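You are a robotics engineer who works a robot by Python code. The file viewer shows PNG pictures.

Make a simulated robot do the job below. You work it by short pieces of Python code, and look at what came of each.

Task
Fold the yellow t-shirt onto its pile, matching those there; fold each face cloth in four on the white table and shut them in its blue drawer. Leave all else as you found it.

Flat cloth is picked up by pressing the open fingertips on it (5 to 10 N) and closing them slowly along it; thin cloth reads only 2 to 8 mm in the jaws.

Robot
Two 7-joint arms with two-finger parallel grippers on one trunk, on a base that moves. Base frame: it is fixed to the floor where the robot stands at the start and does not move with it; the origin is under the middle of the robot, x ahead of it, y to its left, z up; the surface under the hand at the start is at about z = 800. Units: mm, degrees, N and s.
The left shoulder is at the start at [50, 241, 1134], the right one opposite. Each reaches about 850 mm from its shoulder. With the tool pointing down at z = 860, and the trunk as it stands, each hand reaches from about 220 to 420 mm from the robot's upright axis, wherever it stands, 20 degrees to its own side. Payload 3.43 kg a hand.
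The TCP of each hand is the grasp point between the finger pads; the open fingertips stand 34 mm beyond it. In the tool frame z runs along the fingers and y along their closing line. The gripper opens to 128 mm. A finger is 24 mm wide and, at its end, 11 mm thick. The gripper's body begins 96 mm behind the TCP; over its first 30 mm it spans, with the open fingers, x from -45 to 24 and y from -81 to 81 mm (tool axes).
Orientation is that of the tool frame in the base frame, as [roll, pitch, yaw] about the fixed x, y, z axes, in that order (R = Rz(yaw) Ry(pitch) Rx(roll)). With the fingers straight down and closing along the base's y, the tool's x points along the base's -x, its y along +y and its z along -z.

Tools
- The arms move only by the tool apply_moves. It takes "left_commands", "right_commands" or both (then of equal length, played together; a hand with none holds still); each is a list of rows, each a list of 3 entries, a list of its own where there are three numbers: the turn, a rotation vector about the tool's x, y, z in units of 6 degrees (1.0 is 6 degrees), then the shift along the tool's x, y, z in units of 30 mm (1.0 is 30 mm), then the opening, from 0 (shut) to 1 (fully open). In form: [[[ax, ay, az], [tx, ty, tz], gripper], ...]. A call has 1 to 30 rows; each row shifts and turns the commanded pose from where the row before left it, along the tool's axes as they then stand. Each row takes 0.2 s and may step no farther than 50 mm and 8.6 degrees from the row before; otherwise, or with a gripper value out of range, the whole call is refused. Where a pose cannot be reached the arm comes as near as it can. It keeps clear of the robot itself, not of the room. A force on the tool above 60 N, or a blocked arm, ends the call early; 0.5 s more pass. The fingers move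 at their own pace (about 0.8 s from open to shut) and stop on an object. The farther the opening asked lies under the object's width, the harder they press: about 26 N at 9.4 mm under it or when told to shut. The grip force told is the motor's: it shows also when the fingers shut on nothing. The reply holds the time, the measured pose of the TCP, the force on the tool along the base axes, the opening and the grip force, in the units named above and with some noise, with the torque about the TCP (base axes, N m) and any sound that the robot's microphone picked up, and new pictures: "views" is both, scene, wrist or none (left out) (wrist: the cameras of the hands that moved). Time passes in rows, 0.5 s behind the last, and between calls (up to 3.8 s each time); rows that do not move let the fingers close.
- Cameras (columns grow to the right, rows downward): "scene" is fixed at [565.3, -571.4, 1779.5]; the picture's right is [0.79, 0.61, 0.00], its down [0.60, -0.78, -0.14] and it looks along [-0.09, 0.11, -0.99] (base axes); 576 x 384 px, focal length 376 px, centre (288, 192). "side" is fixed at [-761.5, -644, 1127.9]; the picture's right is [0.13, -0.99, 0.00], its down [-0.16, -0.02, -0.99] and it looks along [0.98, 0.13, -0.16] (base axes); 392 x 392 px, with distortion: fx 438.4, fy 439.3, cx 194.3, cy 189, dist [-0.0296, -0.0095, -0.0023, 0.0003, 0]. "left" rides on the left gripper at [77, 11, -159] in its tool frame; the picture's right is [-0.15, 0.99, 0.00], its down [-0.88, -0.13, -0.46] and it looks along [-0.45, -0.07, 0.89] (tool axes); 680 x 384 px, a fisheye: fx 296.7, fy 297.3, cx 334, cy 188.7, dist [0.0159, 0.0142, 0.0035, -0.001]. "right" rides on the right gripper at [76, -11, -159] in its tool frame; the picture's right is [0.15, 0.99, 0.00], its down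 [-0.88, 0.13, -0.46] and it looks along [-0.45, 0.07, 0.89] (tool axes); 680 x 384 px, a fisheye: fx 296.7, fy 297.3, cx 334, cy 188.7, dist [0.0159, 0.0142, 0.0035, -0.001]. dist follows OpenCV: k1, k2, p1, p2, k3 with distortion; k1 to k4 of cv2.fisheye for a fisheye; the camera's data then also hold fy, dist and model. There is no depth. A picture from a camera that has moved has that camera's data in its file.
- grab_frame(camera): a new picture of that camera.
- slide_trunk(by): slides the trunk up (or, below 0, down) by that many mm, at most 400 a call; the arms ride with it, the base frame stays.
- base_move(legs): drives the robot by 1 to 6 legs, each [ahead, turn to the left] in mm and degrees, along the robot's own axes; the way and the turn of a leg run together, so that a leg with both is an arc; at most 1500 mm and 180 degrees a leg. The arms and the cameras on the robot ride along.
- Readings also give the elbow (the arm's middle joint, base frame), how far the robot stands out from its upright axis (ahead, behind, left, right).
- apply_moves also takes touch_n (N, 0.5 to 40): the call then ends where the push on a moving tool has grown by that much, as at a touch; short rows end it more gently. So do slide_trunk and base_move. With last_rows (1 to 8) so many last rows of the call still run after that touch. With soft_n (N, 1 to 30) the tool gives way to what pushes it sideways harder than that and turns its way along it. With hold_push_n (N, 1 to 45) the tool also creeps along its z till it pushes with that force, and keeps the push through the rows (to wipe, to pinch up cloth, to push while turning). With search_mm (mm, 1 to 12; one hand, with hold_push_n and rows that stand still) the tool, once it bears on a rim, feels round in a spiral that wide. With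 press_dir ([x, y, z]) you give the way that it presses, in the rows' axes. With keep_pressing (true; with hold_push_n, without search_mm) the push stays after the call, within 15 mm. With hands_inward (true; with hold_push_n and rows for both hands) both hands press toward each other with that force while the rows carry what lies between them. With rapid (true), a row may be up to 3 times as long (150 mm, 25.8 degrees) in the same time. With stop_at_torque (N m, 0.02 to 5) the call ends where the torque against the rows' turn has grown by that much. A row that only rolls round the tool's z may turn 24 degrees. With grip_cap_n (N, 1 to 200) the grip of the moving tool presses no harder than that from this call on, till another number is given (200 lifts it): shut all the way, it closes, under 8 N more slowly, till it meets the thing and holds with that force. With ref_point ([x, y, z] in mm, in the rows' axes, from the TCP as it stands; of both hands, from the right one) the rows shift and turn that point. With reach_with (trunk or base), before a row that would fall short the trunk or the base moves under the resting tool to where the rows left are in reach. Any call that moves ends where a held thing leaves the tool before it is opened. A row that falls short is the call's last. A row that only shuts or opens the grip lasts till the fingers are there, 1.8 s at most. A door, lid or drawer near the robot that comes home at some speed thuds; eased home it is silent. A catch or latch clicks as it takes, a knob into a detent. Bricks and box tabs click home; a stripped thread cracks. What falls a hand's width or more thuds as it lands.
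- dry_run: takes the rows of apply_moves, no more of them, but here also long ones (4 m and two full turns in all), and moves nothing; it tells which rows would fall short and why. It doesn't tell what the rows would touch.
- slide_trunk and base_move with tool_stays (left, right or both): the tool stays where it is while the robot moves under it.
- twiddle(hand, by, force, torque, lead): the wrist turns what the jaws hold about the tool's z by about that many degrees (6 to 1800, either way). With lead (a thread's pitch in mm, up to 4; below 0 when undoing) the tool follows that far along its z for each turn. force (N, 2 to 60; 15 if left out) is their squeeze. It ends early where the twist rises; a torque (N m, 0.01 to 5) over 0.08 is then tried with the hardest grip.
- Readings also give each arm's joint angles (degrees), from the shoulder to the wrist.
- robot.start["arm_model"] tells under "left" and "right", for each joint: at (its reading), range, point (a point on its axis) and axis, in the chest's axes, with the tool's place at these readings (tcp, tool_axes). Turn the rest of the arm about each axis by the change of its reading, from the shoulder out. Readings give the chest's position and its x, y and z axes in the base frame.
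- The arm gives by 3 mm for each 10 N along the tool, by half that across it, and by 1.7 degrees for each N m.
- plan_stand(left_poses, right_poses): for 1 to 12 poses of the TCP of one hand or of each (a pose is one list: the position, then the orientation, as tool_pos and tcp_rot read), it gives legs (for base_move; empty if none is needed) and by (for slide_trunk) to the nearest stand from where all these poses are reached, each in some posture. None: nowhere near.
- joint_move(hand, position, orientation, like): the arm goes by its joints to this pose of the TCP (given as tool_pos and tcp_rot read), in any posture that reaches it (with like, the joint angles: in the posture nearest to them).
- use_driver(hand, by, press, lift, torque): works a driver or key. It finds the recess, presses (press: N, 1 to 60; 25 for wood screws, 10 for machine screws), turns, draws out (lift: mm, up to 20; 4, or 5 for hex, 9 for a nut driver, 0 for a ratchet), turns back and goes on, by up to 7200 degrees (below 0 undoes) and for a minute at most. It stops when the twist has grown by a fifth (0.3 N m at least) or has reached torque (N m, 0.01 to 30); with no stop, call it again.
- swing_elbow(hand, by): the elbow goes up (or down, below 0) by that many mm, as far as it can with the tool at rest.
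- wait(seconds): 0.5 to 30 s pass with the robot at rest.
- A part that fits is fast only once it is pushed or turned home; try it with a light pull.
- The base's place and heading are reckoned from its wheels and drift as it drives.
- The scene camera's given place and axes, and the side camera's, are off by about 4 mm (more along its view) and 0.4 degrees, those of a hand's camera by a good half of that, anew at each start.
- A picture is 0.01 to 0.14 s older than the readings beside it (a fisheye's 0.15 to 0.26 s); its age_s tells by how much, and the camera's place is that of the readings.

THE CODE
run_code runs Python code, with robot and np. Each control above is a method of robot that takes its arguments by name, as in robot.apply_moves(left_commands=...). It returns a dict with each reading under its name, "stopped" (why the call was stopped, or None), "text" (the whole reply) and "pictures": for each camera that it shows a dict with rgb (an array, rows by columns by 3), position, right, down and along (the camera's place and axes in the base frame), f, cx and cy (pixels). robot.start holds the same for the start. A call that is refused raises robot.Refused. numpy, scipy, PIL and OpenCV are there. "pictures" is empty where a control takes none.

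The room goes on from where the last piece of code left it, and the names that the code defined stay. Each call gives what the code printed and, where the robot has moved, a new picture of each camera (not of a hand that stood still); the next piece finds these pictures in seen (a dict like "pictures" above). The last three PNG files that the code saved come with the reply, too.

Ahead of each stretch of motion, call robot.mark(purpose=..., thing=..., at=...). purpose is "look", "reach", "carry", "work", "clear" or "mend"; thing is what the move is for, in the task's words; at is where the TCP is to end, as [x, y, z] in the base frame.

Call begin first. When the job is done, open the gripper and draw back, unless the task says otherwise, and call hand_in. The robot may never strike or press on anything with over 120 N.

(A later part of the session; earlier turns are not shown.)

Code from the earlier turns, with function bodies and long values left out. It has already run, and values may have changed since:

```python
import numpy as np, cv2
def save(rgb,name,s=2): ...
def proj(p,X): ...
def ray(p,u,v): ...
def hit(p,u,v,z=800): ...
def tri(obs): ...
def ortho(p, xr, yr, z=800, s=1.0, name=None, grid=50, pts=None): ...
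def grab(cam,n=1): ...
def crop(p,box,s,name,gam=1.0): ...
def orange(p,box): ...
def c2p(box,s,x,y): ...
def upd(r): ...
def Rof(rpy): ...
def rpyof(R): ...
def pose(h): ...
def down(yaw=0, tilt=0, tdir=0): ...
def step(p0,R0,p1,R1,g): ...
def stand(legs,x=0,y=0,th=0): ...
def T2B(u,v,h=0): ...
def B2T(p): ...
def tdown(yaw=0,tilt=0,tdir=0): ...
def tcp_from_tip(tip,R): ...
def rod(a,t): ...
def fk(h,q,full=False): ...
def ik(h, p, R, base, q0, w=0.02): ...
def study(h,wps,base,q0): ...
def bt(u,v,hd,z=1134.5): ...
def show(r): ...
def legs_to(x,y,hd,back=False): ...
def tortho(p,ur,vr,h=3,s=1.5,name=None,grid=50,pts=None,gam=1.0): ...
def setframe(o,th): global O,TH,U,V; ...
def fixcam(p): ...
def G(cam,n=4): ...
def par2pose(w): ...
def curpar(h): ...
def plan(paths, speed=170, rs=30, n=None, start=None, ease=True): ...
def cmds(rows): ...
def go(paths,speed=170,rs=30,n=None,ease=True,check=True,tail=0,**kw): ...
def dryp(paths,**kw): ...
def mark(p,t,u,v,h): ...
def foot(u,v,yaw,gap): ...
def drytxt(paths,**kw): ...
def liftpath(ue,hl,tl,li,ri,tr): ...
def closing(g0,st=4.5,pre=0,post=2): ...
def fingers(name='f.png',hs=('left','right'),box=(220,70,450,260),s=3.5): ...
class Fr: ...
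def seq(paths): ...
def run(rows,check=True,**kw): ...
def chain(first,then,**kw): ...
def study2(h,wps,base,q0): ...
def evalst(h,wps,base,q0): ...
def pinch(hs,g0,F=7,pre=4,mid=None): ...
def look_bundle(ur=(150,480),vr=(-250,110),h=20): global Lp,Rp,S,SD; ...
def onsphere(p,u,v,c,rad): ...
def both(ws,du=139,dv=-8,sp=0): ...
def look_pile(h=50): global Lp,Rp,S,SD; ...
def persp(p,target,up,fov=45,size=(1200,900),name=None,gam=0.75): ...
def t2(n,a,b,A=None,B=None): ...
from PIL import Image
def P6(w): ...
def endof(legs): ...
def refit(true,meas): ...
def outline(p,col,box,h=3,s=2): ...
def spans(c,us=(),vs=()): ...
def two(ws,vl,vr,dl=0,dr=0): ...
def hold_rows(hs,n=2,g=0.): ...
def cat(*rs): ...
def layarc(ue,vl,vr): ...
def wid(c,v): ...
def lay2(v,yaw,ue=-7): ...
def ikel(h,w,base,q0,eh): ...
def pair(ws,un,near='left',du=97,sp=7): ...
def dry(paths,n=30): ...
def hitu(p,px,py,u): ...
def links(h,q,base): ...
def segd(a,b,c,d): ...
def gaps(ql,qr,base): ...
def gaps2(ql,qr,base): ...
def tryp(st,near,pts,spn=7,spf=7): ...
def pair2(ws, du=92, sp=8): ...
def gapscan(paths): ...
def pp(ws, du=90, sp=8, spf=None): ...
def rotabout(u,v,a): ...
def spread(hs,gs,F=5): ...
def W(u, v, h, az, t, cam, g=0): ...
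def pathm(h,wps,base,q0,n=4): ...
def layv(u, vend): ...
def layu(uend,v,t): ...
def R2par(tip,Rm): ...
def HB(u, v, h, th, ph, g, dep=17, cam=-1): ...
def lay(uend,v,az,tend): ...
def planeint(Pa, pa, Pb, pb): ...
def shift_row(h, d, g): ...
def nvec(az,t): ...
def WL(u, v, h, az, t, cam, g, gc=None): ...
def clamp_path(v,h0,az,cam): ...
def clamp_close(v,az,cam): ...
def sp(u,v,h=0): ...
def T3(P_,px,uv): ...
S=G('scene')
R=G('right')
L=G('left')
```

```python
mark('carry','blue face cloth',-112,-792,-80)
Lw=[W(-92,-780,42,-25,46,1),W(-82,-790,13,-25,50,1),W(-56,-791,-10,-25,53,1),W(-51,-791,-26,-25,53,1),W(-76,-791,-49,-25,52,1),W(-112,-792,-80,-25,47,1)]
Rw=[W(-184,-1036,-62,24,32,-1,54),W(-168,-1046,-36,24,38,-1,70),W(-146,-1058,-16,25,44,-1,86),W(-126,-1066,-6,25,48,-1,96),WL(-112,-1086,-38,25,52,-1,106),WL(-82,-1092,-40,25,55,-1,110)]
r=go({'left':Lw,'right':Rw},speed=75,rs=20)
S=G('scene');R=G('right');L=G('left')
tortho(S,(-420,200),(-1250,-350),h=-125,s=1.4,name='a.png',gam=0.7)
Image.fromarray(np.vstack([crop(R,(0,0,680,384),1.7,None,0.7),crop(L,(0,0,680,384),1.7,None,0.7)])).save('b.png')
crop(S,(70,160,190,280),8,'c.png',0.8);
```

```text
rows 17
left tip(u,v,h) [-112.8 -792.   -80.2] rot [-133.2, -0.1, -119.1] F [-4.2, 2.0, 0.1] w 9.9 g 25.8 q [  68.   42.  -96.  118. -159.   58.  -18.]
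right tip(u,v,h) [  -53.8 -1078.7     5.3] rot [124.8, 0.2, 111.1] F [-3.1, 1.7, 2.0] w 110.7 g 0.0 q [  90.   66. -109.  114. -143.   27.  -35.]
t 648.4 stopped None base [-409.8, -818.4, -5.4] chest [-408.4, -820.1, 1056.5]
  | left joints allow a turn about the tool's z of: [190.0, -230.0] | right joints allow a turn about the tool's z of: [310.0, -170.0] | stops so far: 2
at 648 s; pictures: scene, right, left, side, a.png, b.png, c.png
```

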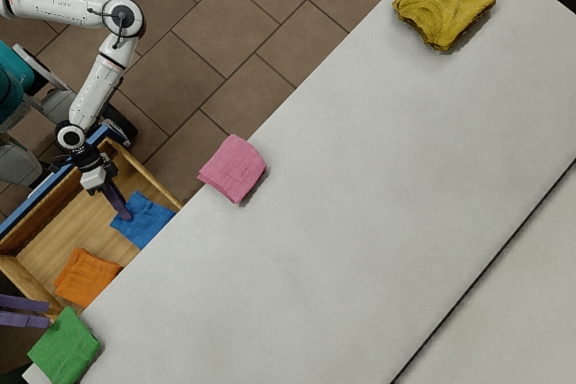

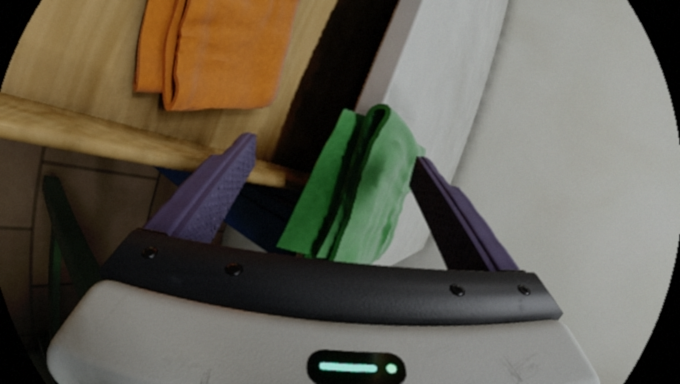

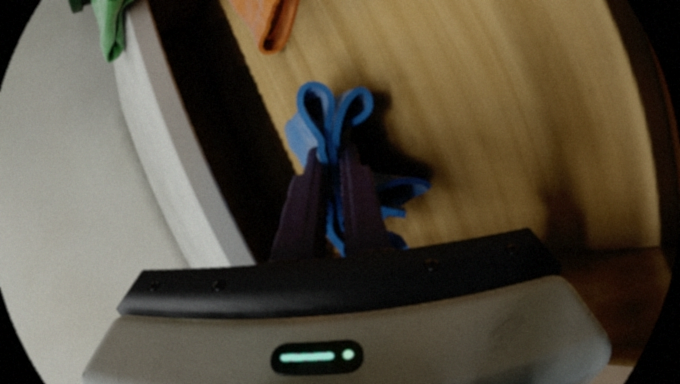

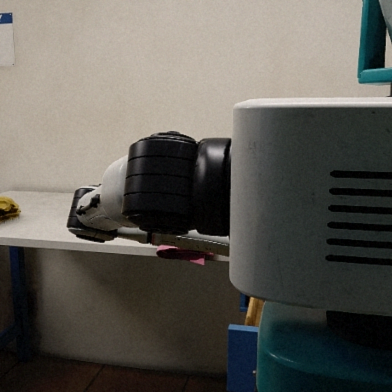

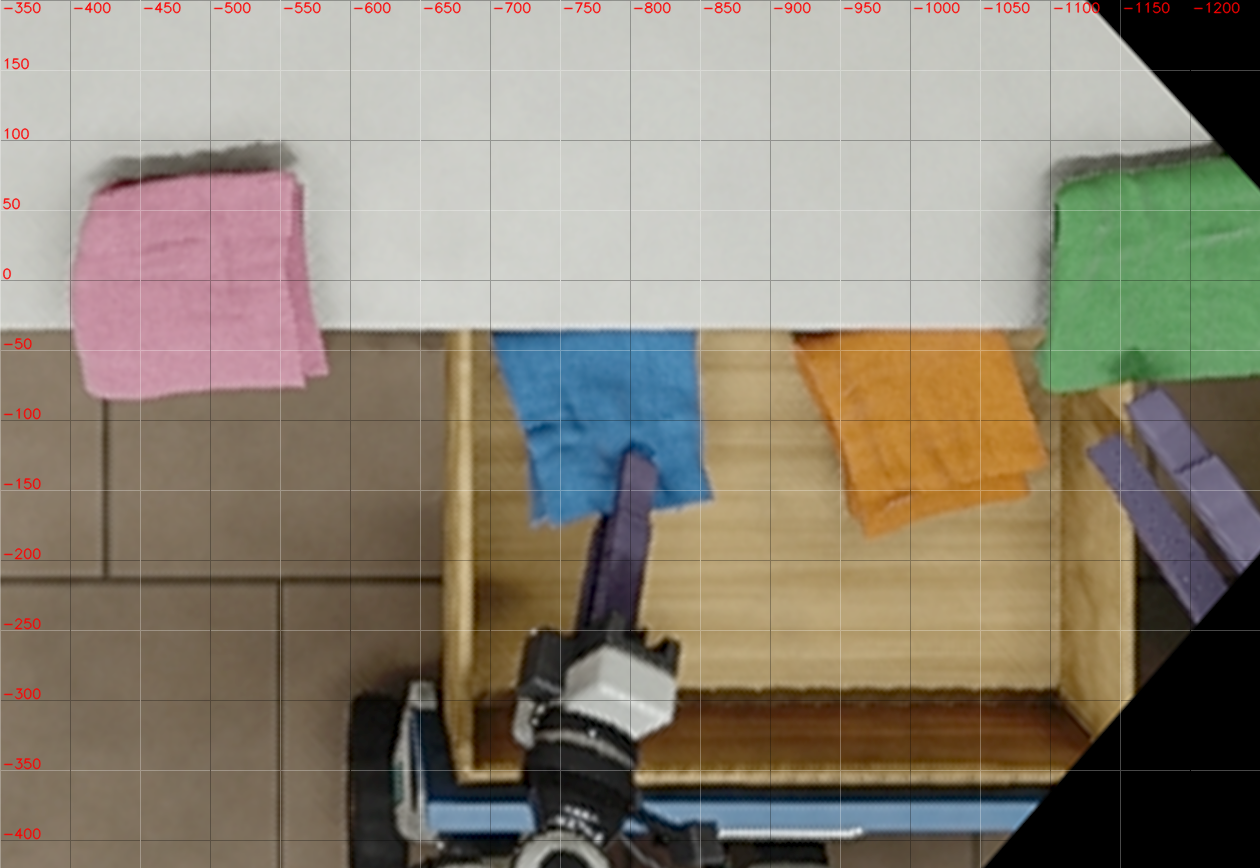

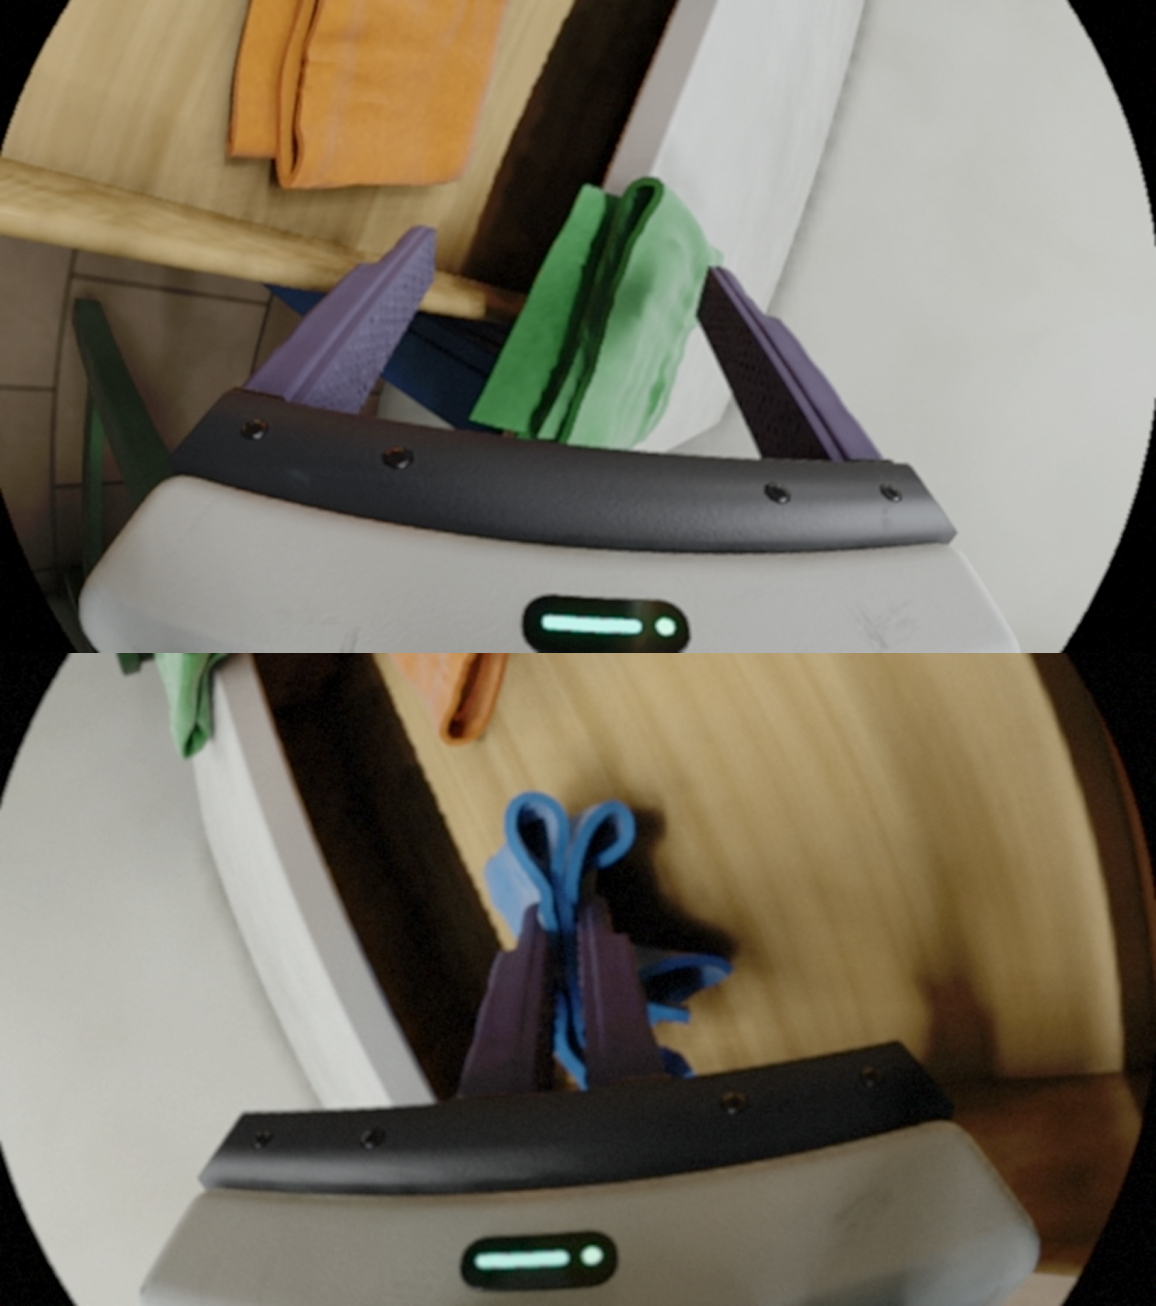

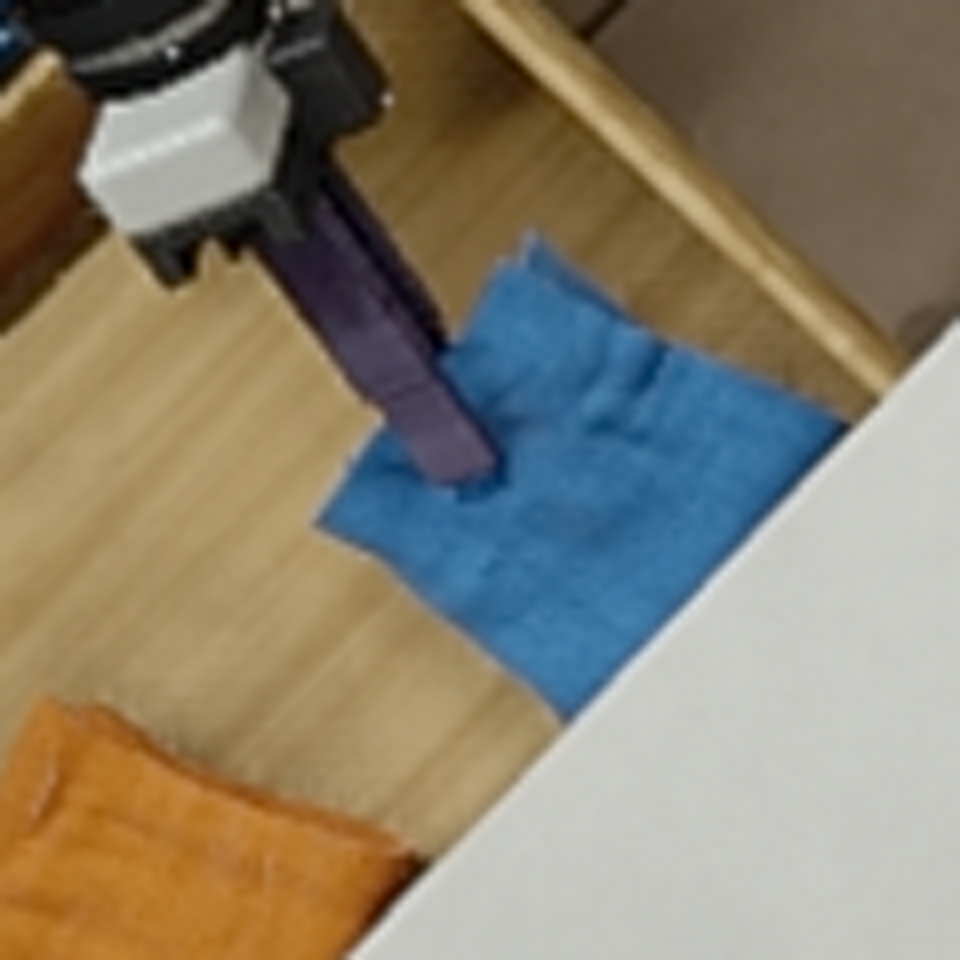

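```python
crop(L,(270,70,470,270),5,'a.png',0.55)
crop(R,(230,80,450,280),5,'b.png',0.65)
for nm,(x,y) in dict(low=(429,183),sec=(404,213),third=(406,248)).items():
    print(nm,[np.round(B2T(hit(L,x,y,800+h))) for h in (-80,-100,-120,-133)])
for nm,(x,y) in dict(gl=(344,109),gr=(277,246)).items():
    print(nm,[np.round(B2T(hit(R,x,y,800+h))) for h in (0,-10,-20,-30,-40)])
```

```text
low [array([-183., -762.,  -80.]), array([-167., -756., -100.]), array([-151., -750., -120.]), array([-141., -746., -133.])]
sec [array([-156., -747.,  -80.]), array([-136., -738., -100.]), array([-116., -730., -120.]), array([-103., -725., -133.])]
third [array([-146., -722.,  -80.]), array([-124., -709., -100.]), array([-103., -697., -120.]), array([ -88., -689., -133.])]
gl [array([  -58., -1042.,     0.]), array([  -41., -1039.,   -10.]), array([  -25., -1035.,   -20.]), array([   -8., -1032.,   -30.]), array([    9., -1028.,   -40.])]
gr [array([  -73., -1147.,     0.]), array([  -58., -1153.,   -10.]), array([  -43., -1159.,   -20.]), array([  -28., -1166.,   -30.]), array([  -12., -1172.,   -40.])]
at 648 s; pictures: a.png, b.png
```

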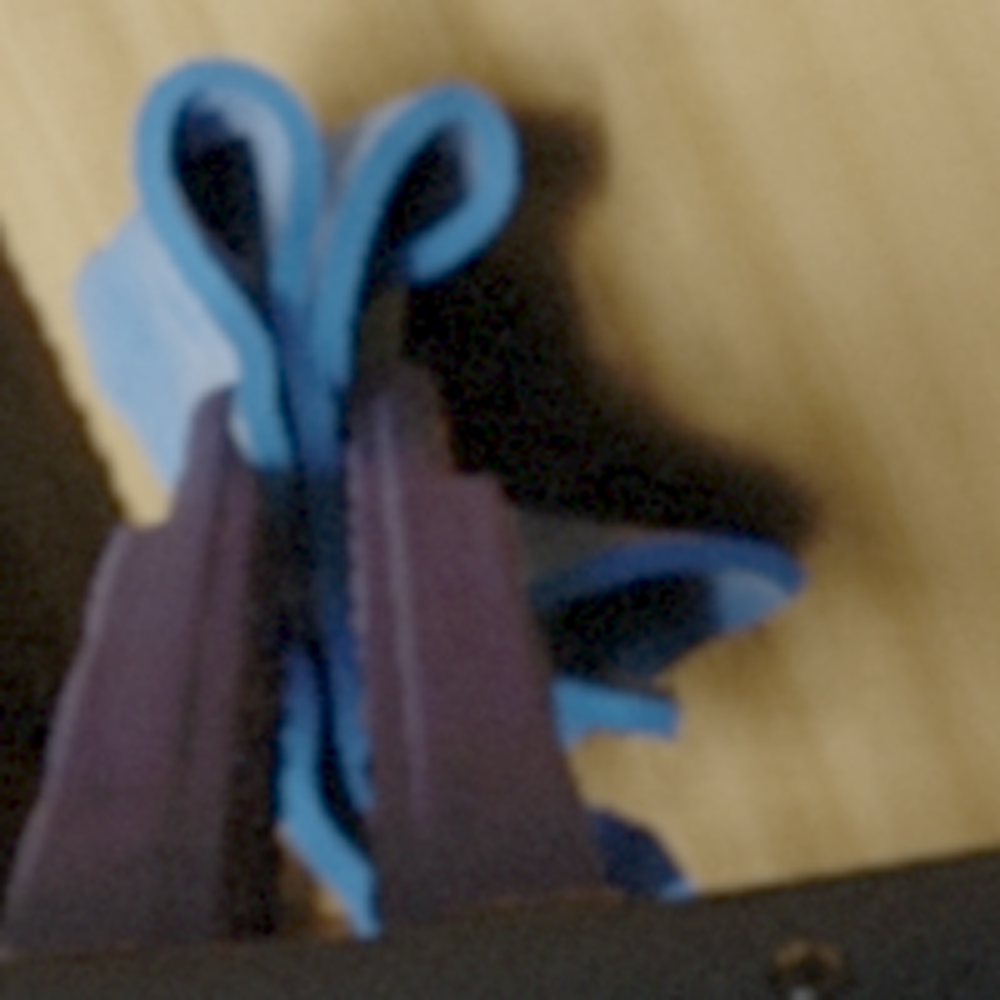

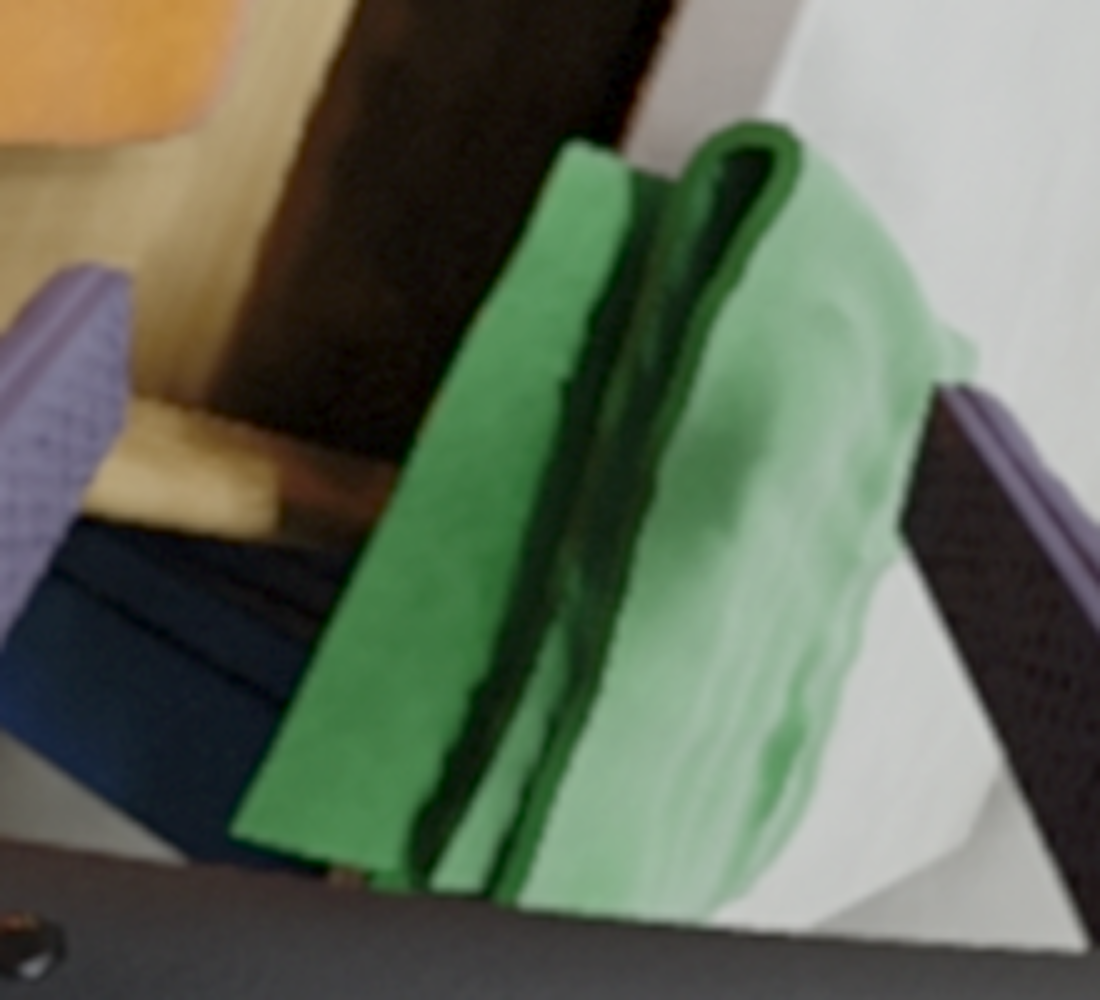

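```python
mark('carry','blue face cloth',-122,-830,-114)
Lw=[W(-121,-802,-91,-25,43,1),W(-123,-816,-101,-25,39,1),W(-122,-826,-109,-25,35,1),W(-121,-830,-113,-25,33,1)]
Rw=clamp_path(-1085,-44,25,-1); Rw[0]=WL(-42,-1089,-44,25,55,-1,110)
r=go({'left':Lw,'right':Rw},speed=70,rs=20)
if r is not None and r['stopped'] is None:
    mark('reach','green face cloth',-8,-1084,7)
    r=run(seq({'right':clamp_close(-1085,25,-1)}))
S=G('scene');R=G('right');L=G('left')
tortho(S,(-420,200),(-1250,-350),h=-125,s=1.4,name='a.png',gam=0.7)
Image.fromarray(np.vstack([crop(R,(170,40,510,290),2.6,None,0.7),crop(L,(170,40,510,290),2.6,None,0.6)])).save('b.png')
crop(S,(70,160,190,280),8,'c.png',0.8);
```

```text
rows 9
left tip(u,v,h) [-120.6 -829.9 -112. ] rot [-147.0, -0.2, -118.9] F [-3.9, 1.1, -1.6] w 9.9 g 25.5 q [  72.   30.  -96.  107. -140.   64.  -25.]
right tip(u,v,h) [    5.  -1077.5    27.8] rot [125.1, -0.4, 110.9] F [-1.0, 0.1, 0.8] w 66.3 g 0.0 q [  98.   57. -114.  102. -127.   23.  -44.]
t 650.6 stopped None base [-409.8, -818.4, -5.4] chest [-408.4, -820.1, 1057.4]
  | left joints allow a turn about the tool's z of: [190.0, -240.0] | right joints allow a turn about the tool's z of: [300.0, -180.0] | stops so far: 2
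rows 5
left tip(u,v,h) [-120.6 -829.8 -111.8] rot [-146.9, -0.2, -118.9] F [-4.0, 1.1, -1.6] w 9.9 g 26.5 q [  72.   30.  -96.  107. -140.   64.  -25.]
right tip(u,v,h) [   -6.5 -1083.     10.2] rot [124.6, 0.2, 110.9] F [-0.6, 1.0, 4.5] w 11.7 g 26.6 q [  94.   59. -112.  104. -135.   23.  -40.]
t 651.7 stopped None base [-409.8, -818.4, -5.4] chest [-408.6, -820.0, 1057.5]
  | right joints allow a turn about the tool's z of: [310.0, -170.0] | stops so far: 2
at 652 s; pictures: scene, right, left, side, a.png, b.png, c.png
```

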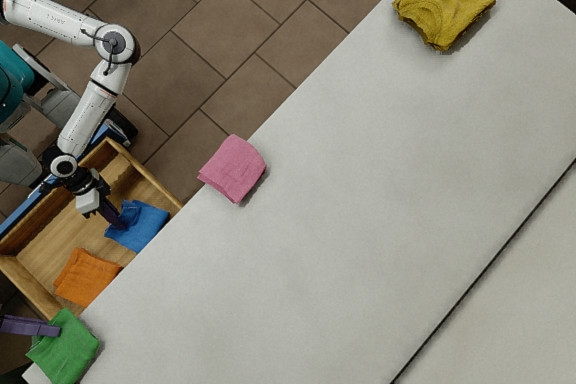

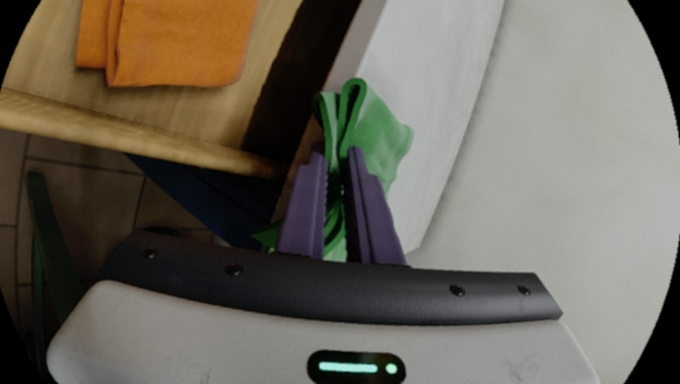

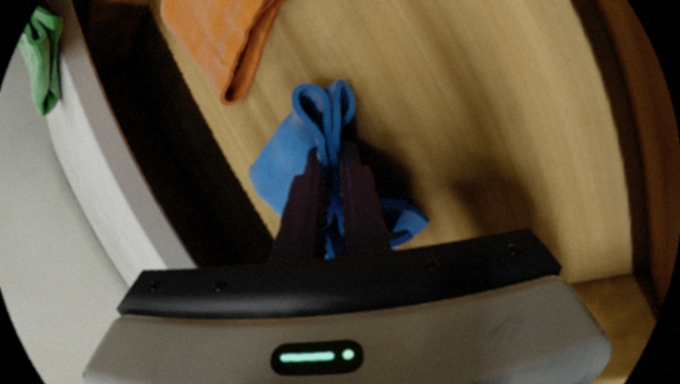

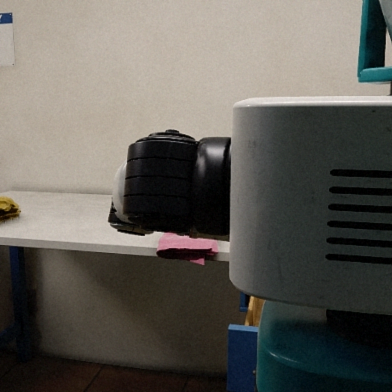

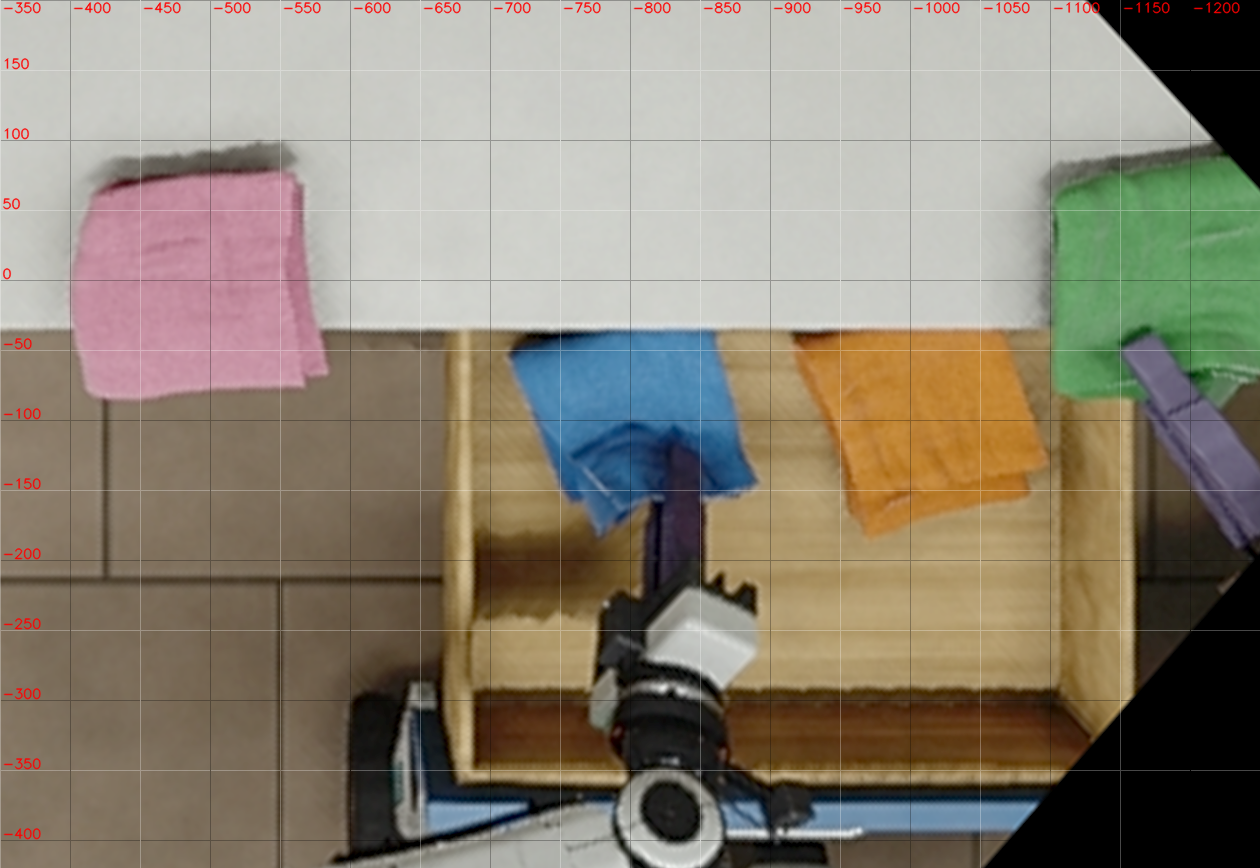

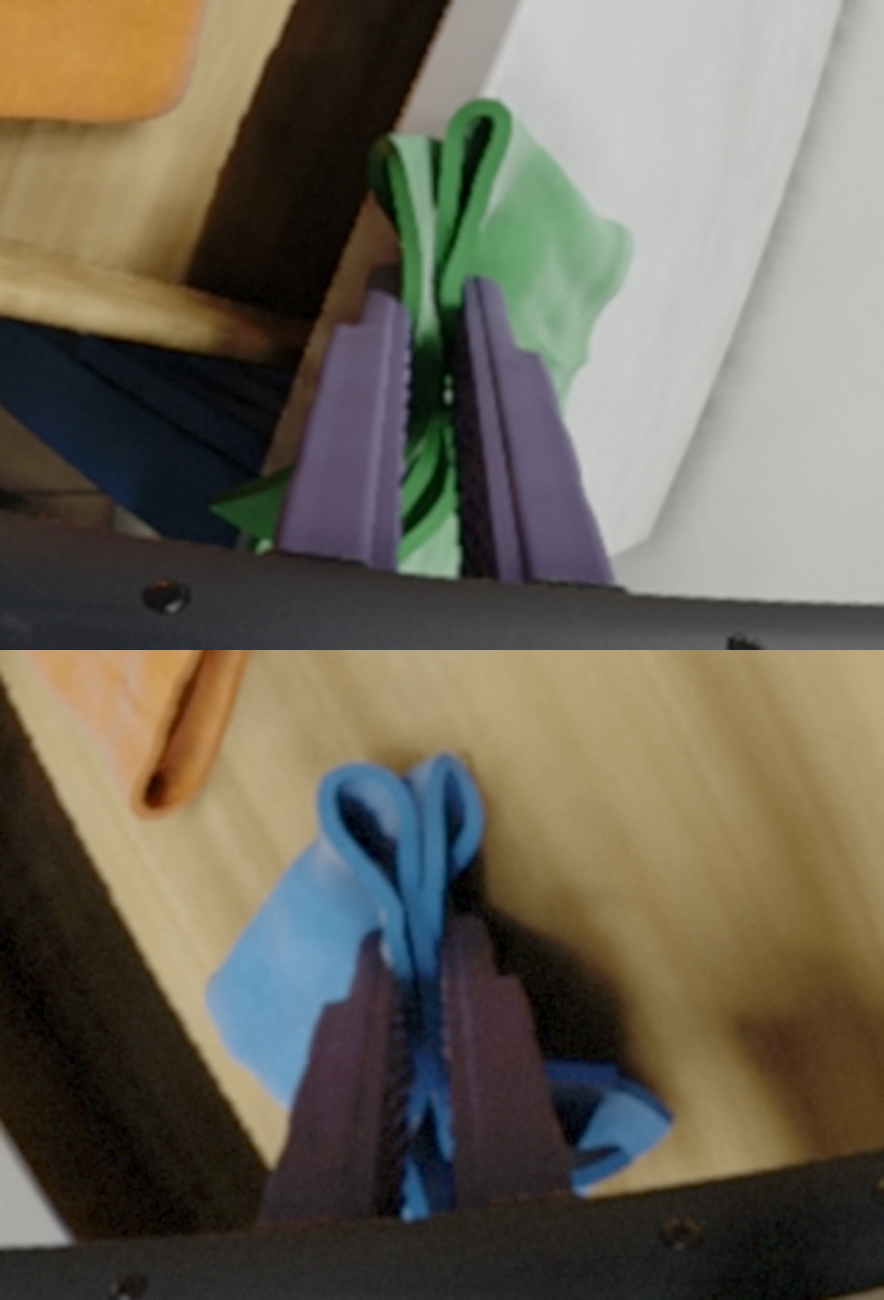

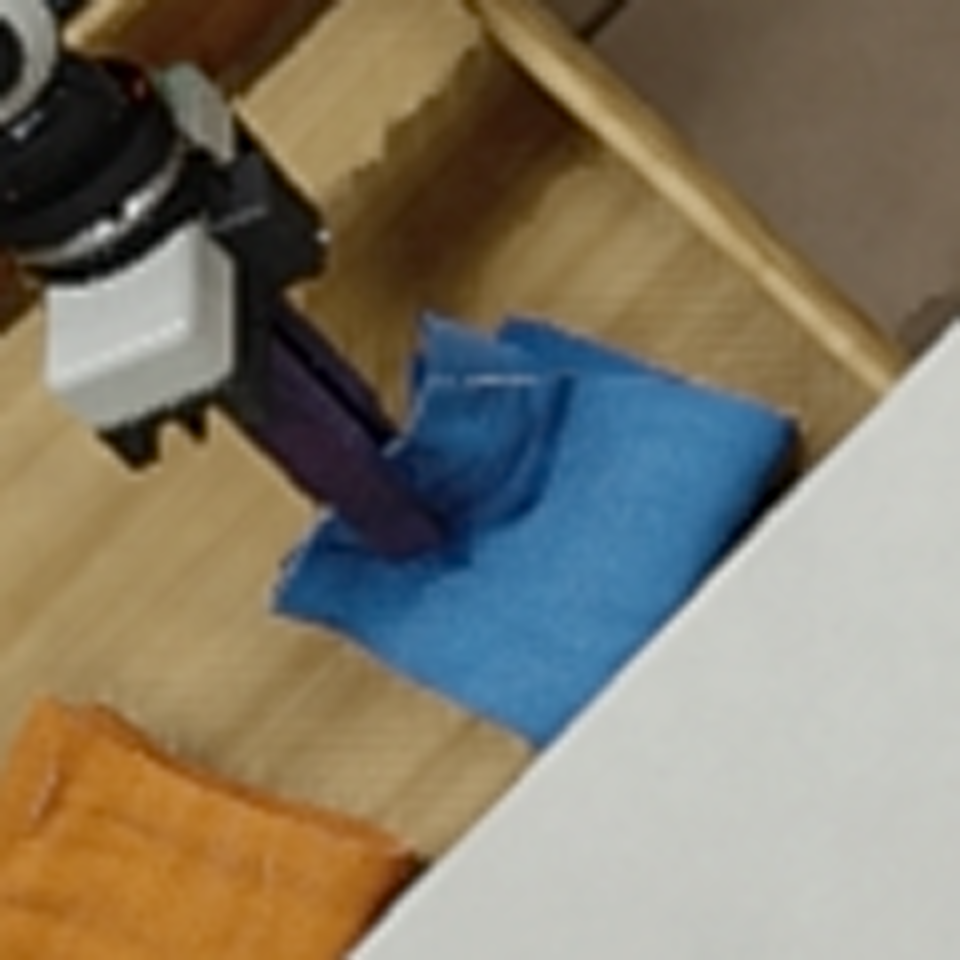

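```python
L=G('left',8)
crop(L,(350,170,450,270),10,'a.png',0.55)
for nm,(x,y) in dict(a=(429,220),b=(407,200),c=(395,247)).items():
    print(nm,[np.round(B2T(hit(L,x,y,800+h))) for h in (-80,-100,-120,-133)])
for nm,(x,y) in dict(a=(70+428/8-.5,160+315/8-.5),b=(70+508/8-.5,160+320/8-.5),c=(70+425/8-.5,160+380/8-.5)).items():
    print(nm,[np.round(B2T(hit(S,x,y,800+h))) for h in (-80,-100,-120,-133)])
```

```text
a [array([-186., -786.,  -80.]), array([-175., -776., -100.]), array([-164., -766., -120.]), array([-156., -759., -133.])]
b [array([-180., -800.,  -80.]), array([-167., -792., -100.]), array([-155., -784., -120.]), array([-147., -779., -133.])]
c [array([-158., -773.,  -80.]), array([-142., -761., -100.]), array([-126., -749., -120.]), array([-116., -741., -133.])]
a [array([-163., -768.,  -80.]), array([-171., -772., -100.]), array([-179., -776., -120.]), array([-185., -779., -133.])]
b [array([-140., -750.,  -80.]), array([-148., -754., -100.]), array([-156., -758., -120.]), array([-161., -760., -133.])]
c [array([-147., -785.,  -80.]), array([-155., -789., -100.]), array([-163., -794., -120.]), array([-168., -796., -133.])]
at 652 s; pictures: a.png
```

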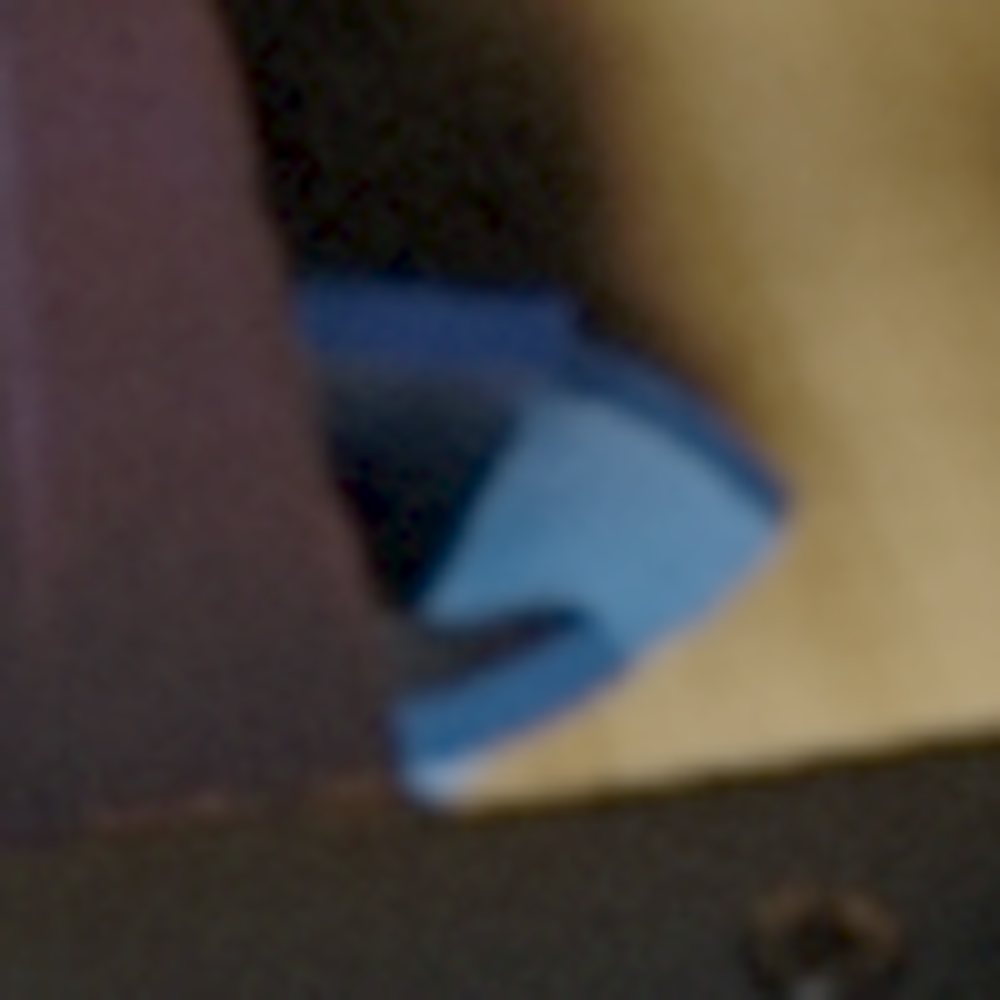

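```python
mark('clear','blue face cloth',-190,-808,-80)
r=run(seq({'left':[W(-122,-830,-116,-25,33,1,0),W(-123,-830,-119,-25,33,1,0),W(-125,-829,-119,-25,33,1,20),W(-128,-828,-118,-25,33,1,28),W(-134,-827,-117,-25,32,1,28),W(-144,-825,-117,-24,31,1,28),W(-156,-822,-117,-24,30,1,28),W(-168,-819,-116,-23,28,1,28),W(-180,-816,-110,-23,27,1,30),W(-187,-813,-97,-22,27,1,36),W(-190,-808,-80,-22,28,1,42)]}))
S=G('scene');L=G('left')
tortho(S,(-420,200),(-1250,-350),h=-125,s=1.4,name='a.png',gam=0.7)
crop(L,(100,0,580,300),2.6,'b.png',0.65)
tortho(L,(-330,120),(-1140,-640),h=-128,s=2,name='c.png',gam=0.6);
```

```text
rows 11
left tip(u,v,h) [-190.6 -806.9  -80.7] rot [-152.1, 0.3, -116.4] F [-2.4, 0.6, -2.1] w 41.7 g 0.0 q [  75.   34.  -95.  122. -134.   76.  -18.]
right tip(u,v,h) [   -6.4 -1083.      9.7] rot [124.5, 0.2, 110.9] F [-1.4, 1.0, 5.0] w 11.7 g 26.1 q [  93.   59. -112.  103. -135.   22.  -40.]
t 654.3 stopped None base [-409.8, -818.4, -5.4] chest [-408.6, -820.0, 1057.3]
  | left joints allow a turn about the tool's z of: [200.0, -230.0] | stops so far: 2
at 654 s; pictures: scene, left, side, a.png, b.png, c.png
```

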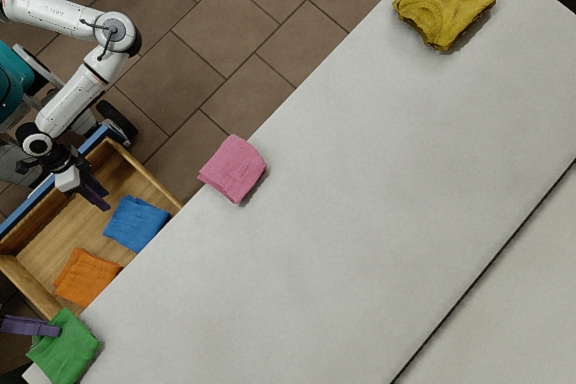

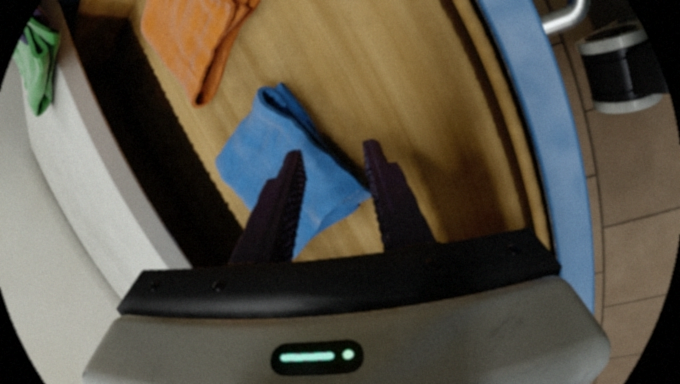

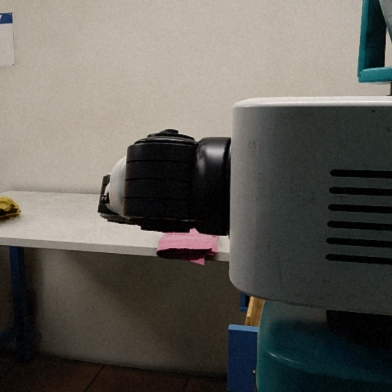

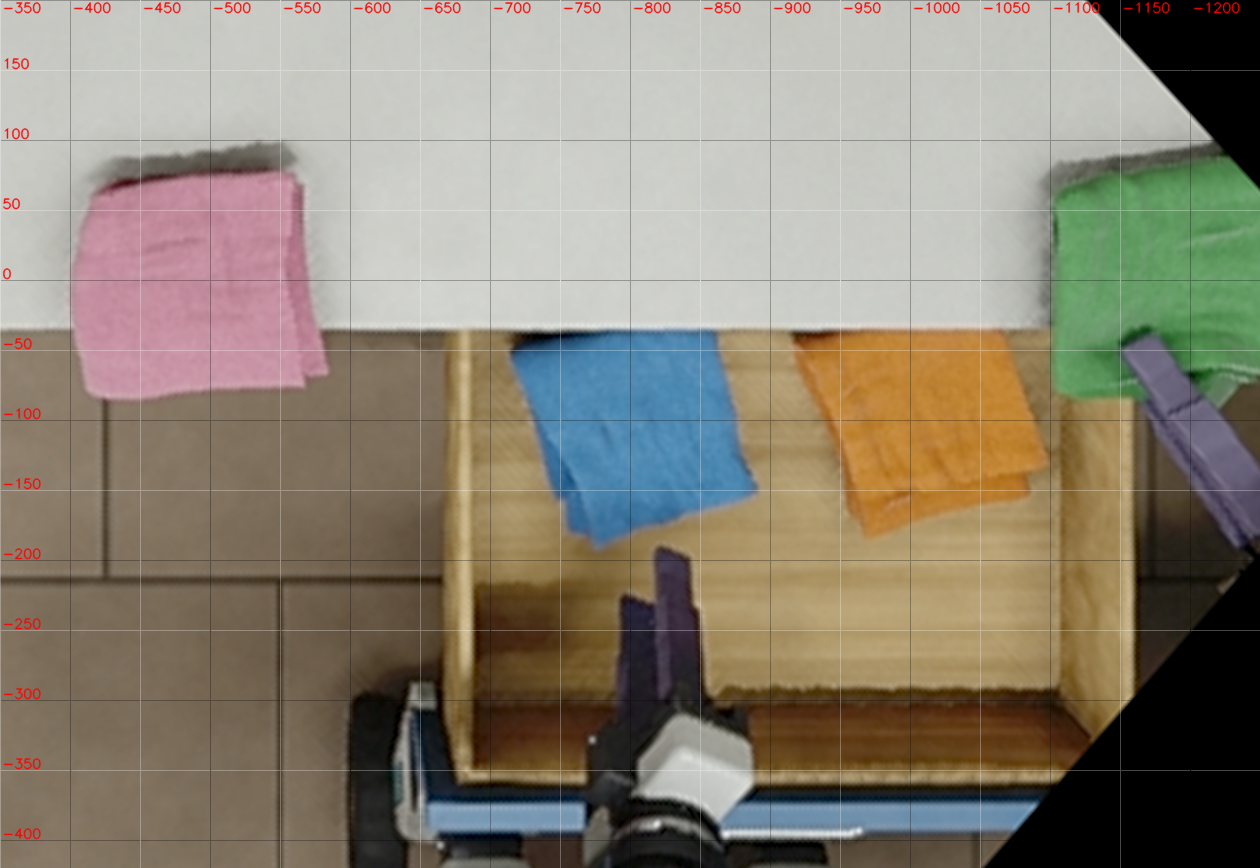

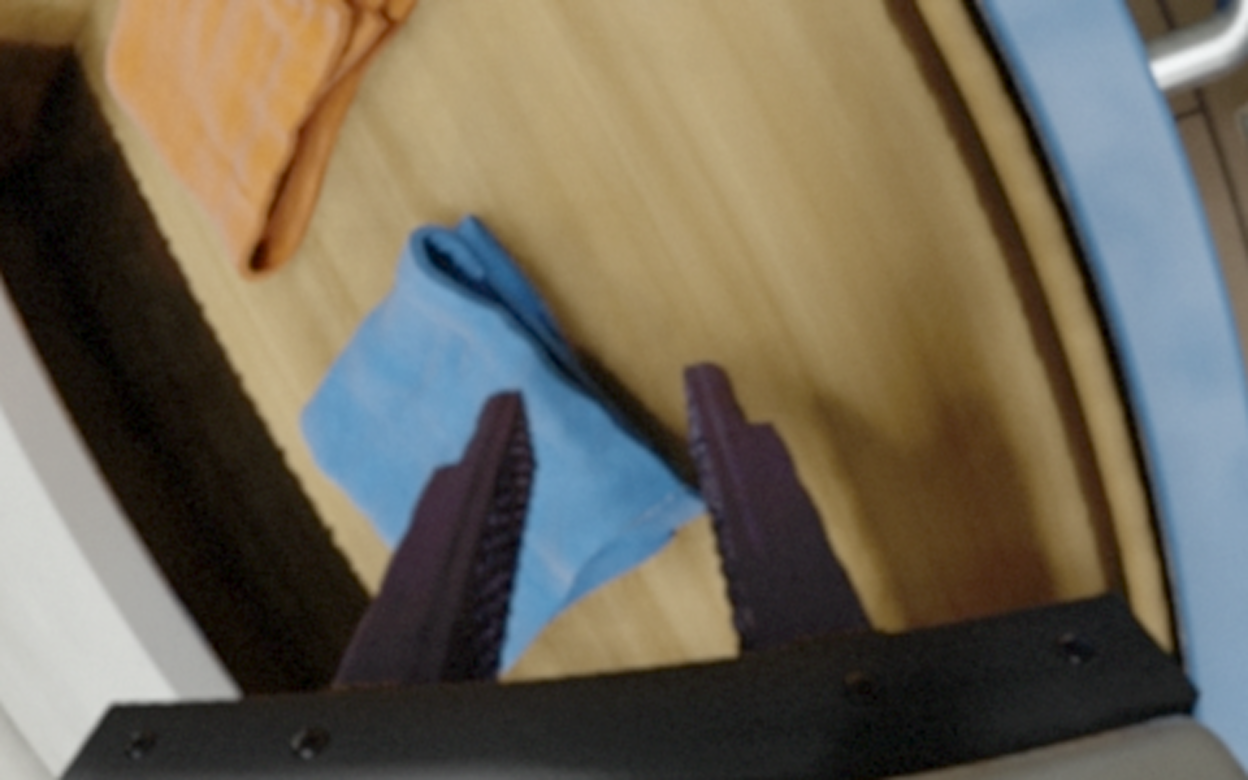

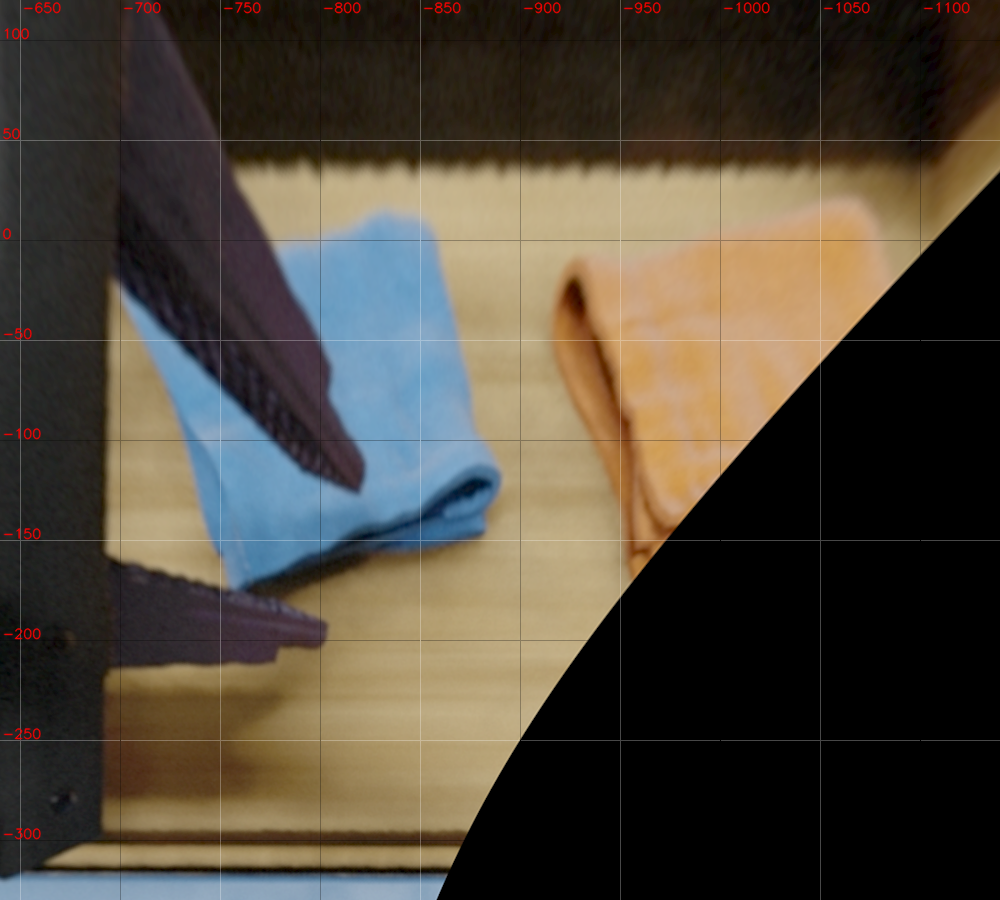

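```python
mark('carry','green face cloth',-140,-1015,55)
Rw=[W(-22,-1083,35,25,52,-1),W(-58,-1078,58,25,46,-1),W(-98,-1058,62,25,44,-1),W(-140,-1018,55,25,46,-1)]
Lw=[W(-182,-785,-25,-20,33,1,55),W(-155,-695,20,-16,42,1,80),W(-118,-585,16,-12,50,1,100),WL(-82,-494,-42,-10,55,1,110)]
r=go({'left':Lw,'right':Rw},speed=130,rs=22)
S=G('scene');R=G('right');L=G('left');SD=G('side')
tortho(S,(-320,180),(-1250,-350),h=0,s=1.4,name='a.png',gam=0.7)
Image.fromarray(np.vstack([crop(R,(170,40,510,290),2.6,None,0.7),crop(L,(170,40,510,290),2.6,None,0.7)])).save('b.png')
crop(SD,(130,200,250,290),8,'c.png',0.8);
```

```text
rows 18
left tip(u,v,h) [ -50.8 -498.8    2. ] rot [-125.0, -0.1, -103.8] F [-5.3, 0.4, -0.5] w 108.0 g 0.2 q [  71.   81.  -88.  114. -144.   31.  -35.]
right tip(u,v,h) [ -140.4 -1017.9    54.1] rot [134.5, -0.1, 110.9] F [-1.3, -2.3, 0.5] w 11.4 g 26.0 q [ 111.   62. -116.  132. -128.   48.  -28.]
t 658.3 stopped None base [-409.8, -818.4, -5.4] chest [-408.4, -820.1, 1057.4]
  | left joints allow a turn about the tool's z of: [160.0, -210.0] | right joints allow a turn about the tool's z of: [210.0, -160.0] | stops so far: 2
at 662 s; pictures: scene, right, left, side, a.png, b.png, c.png
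```

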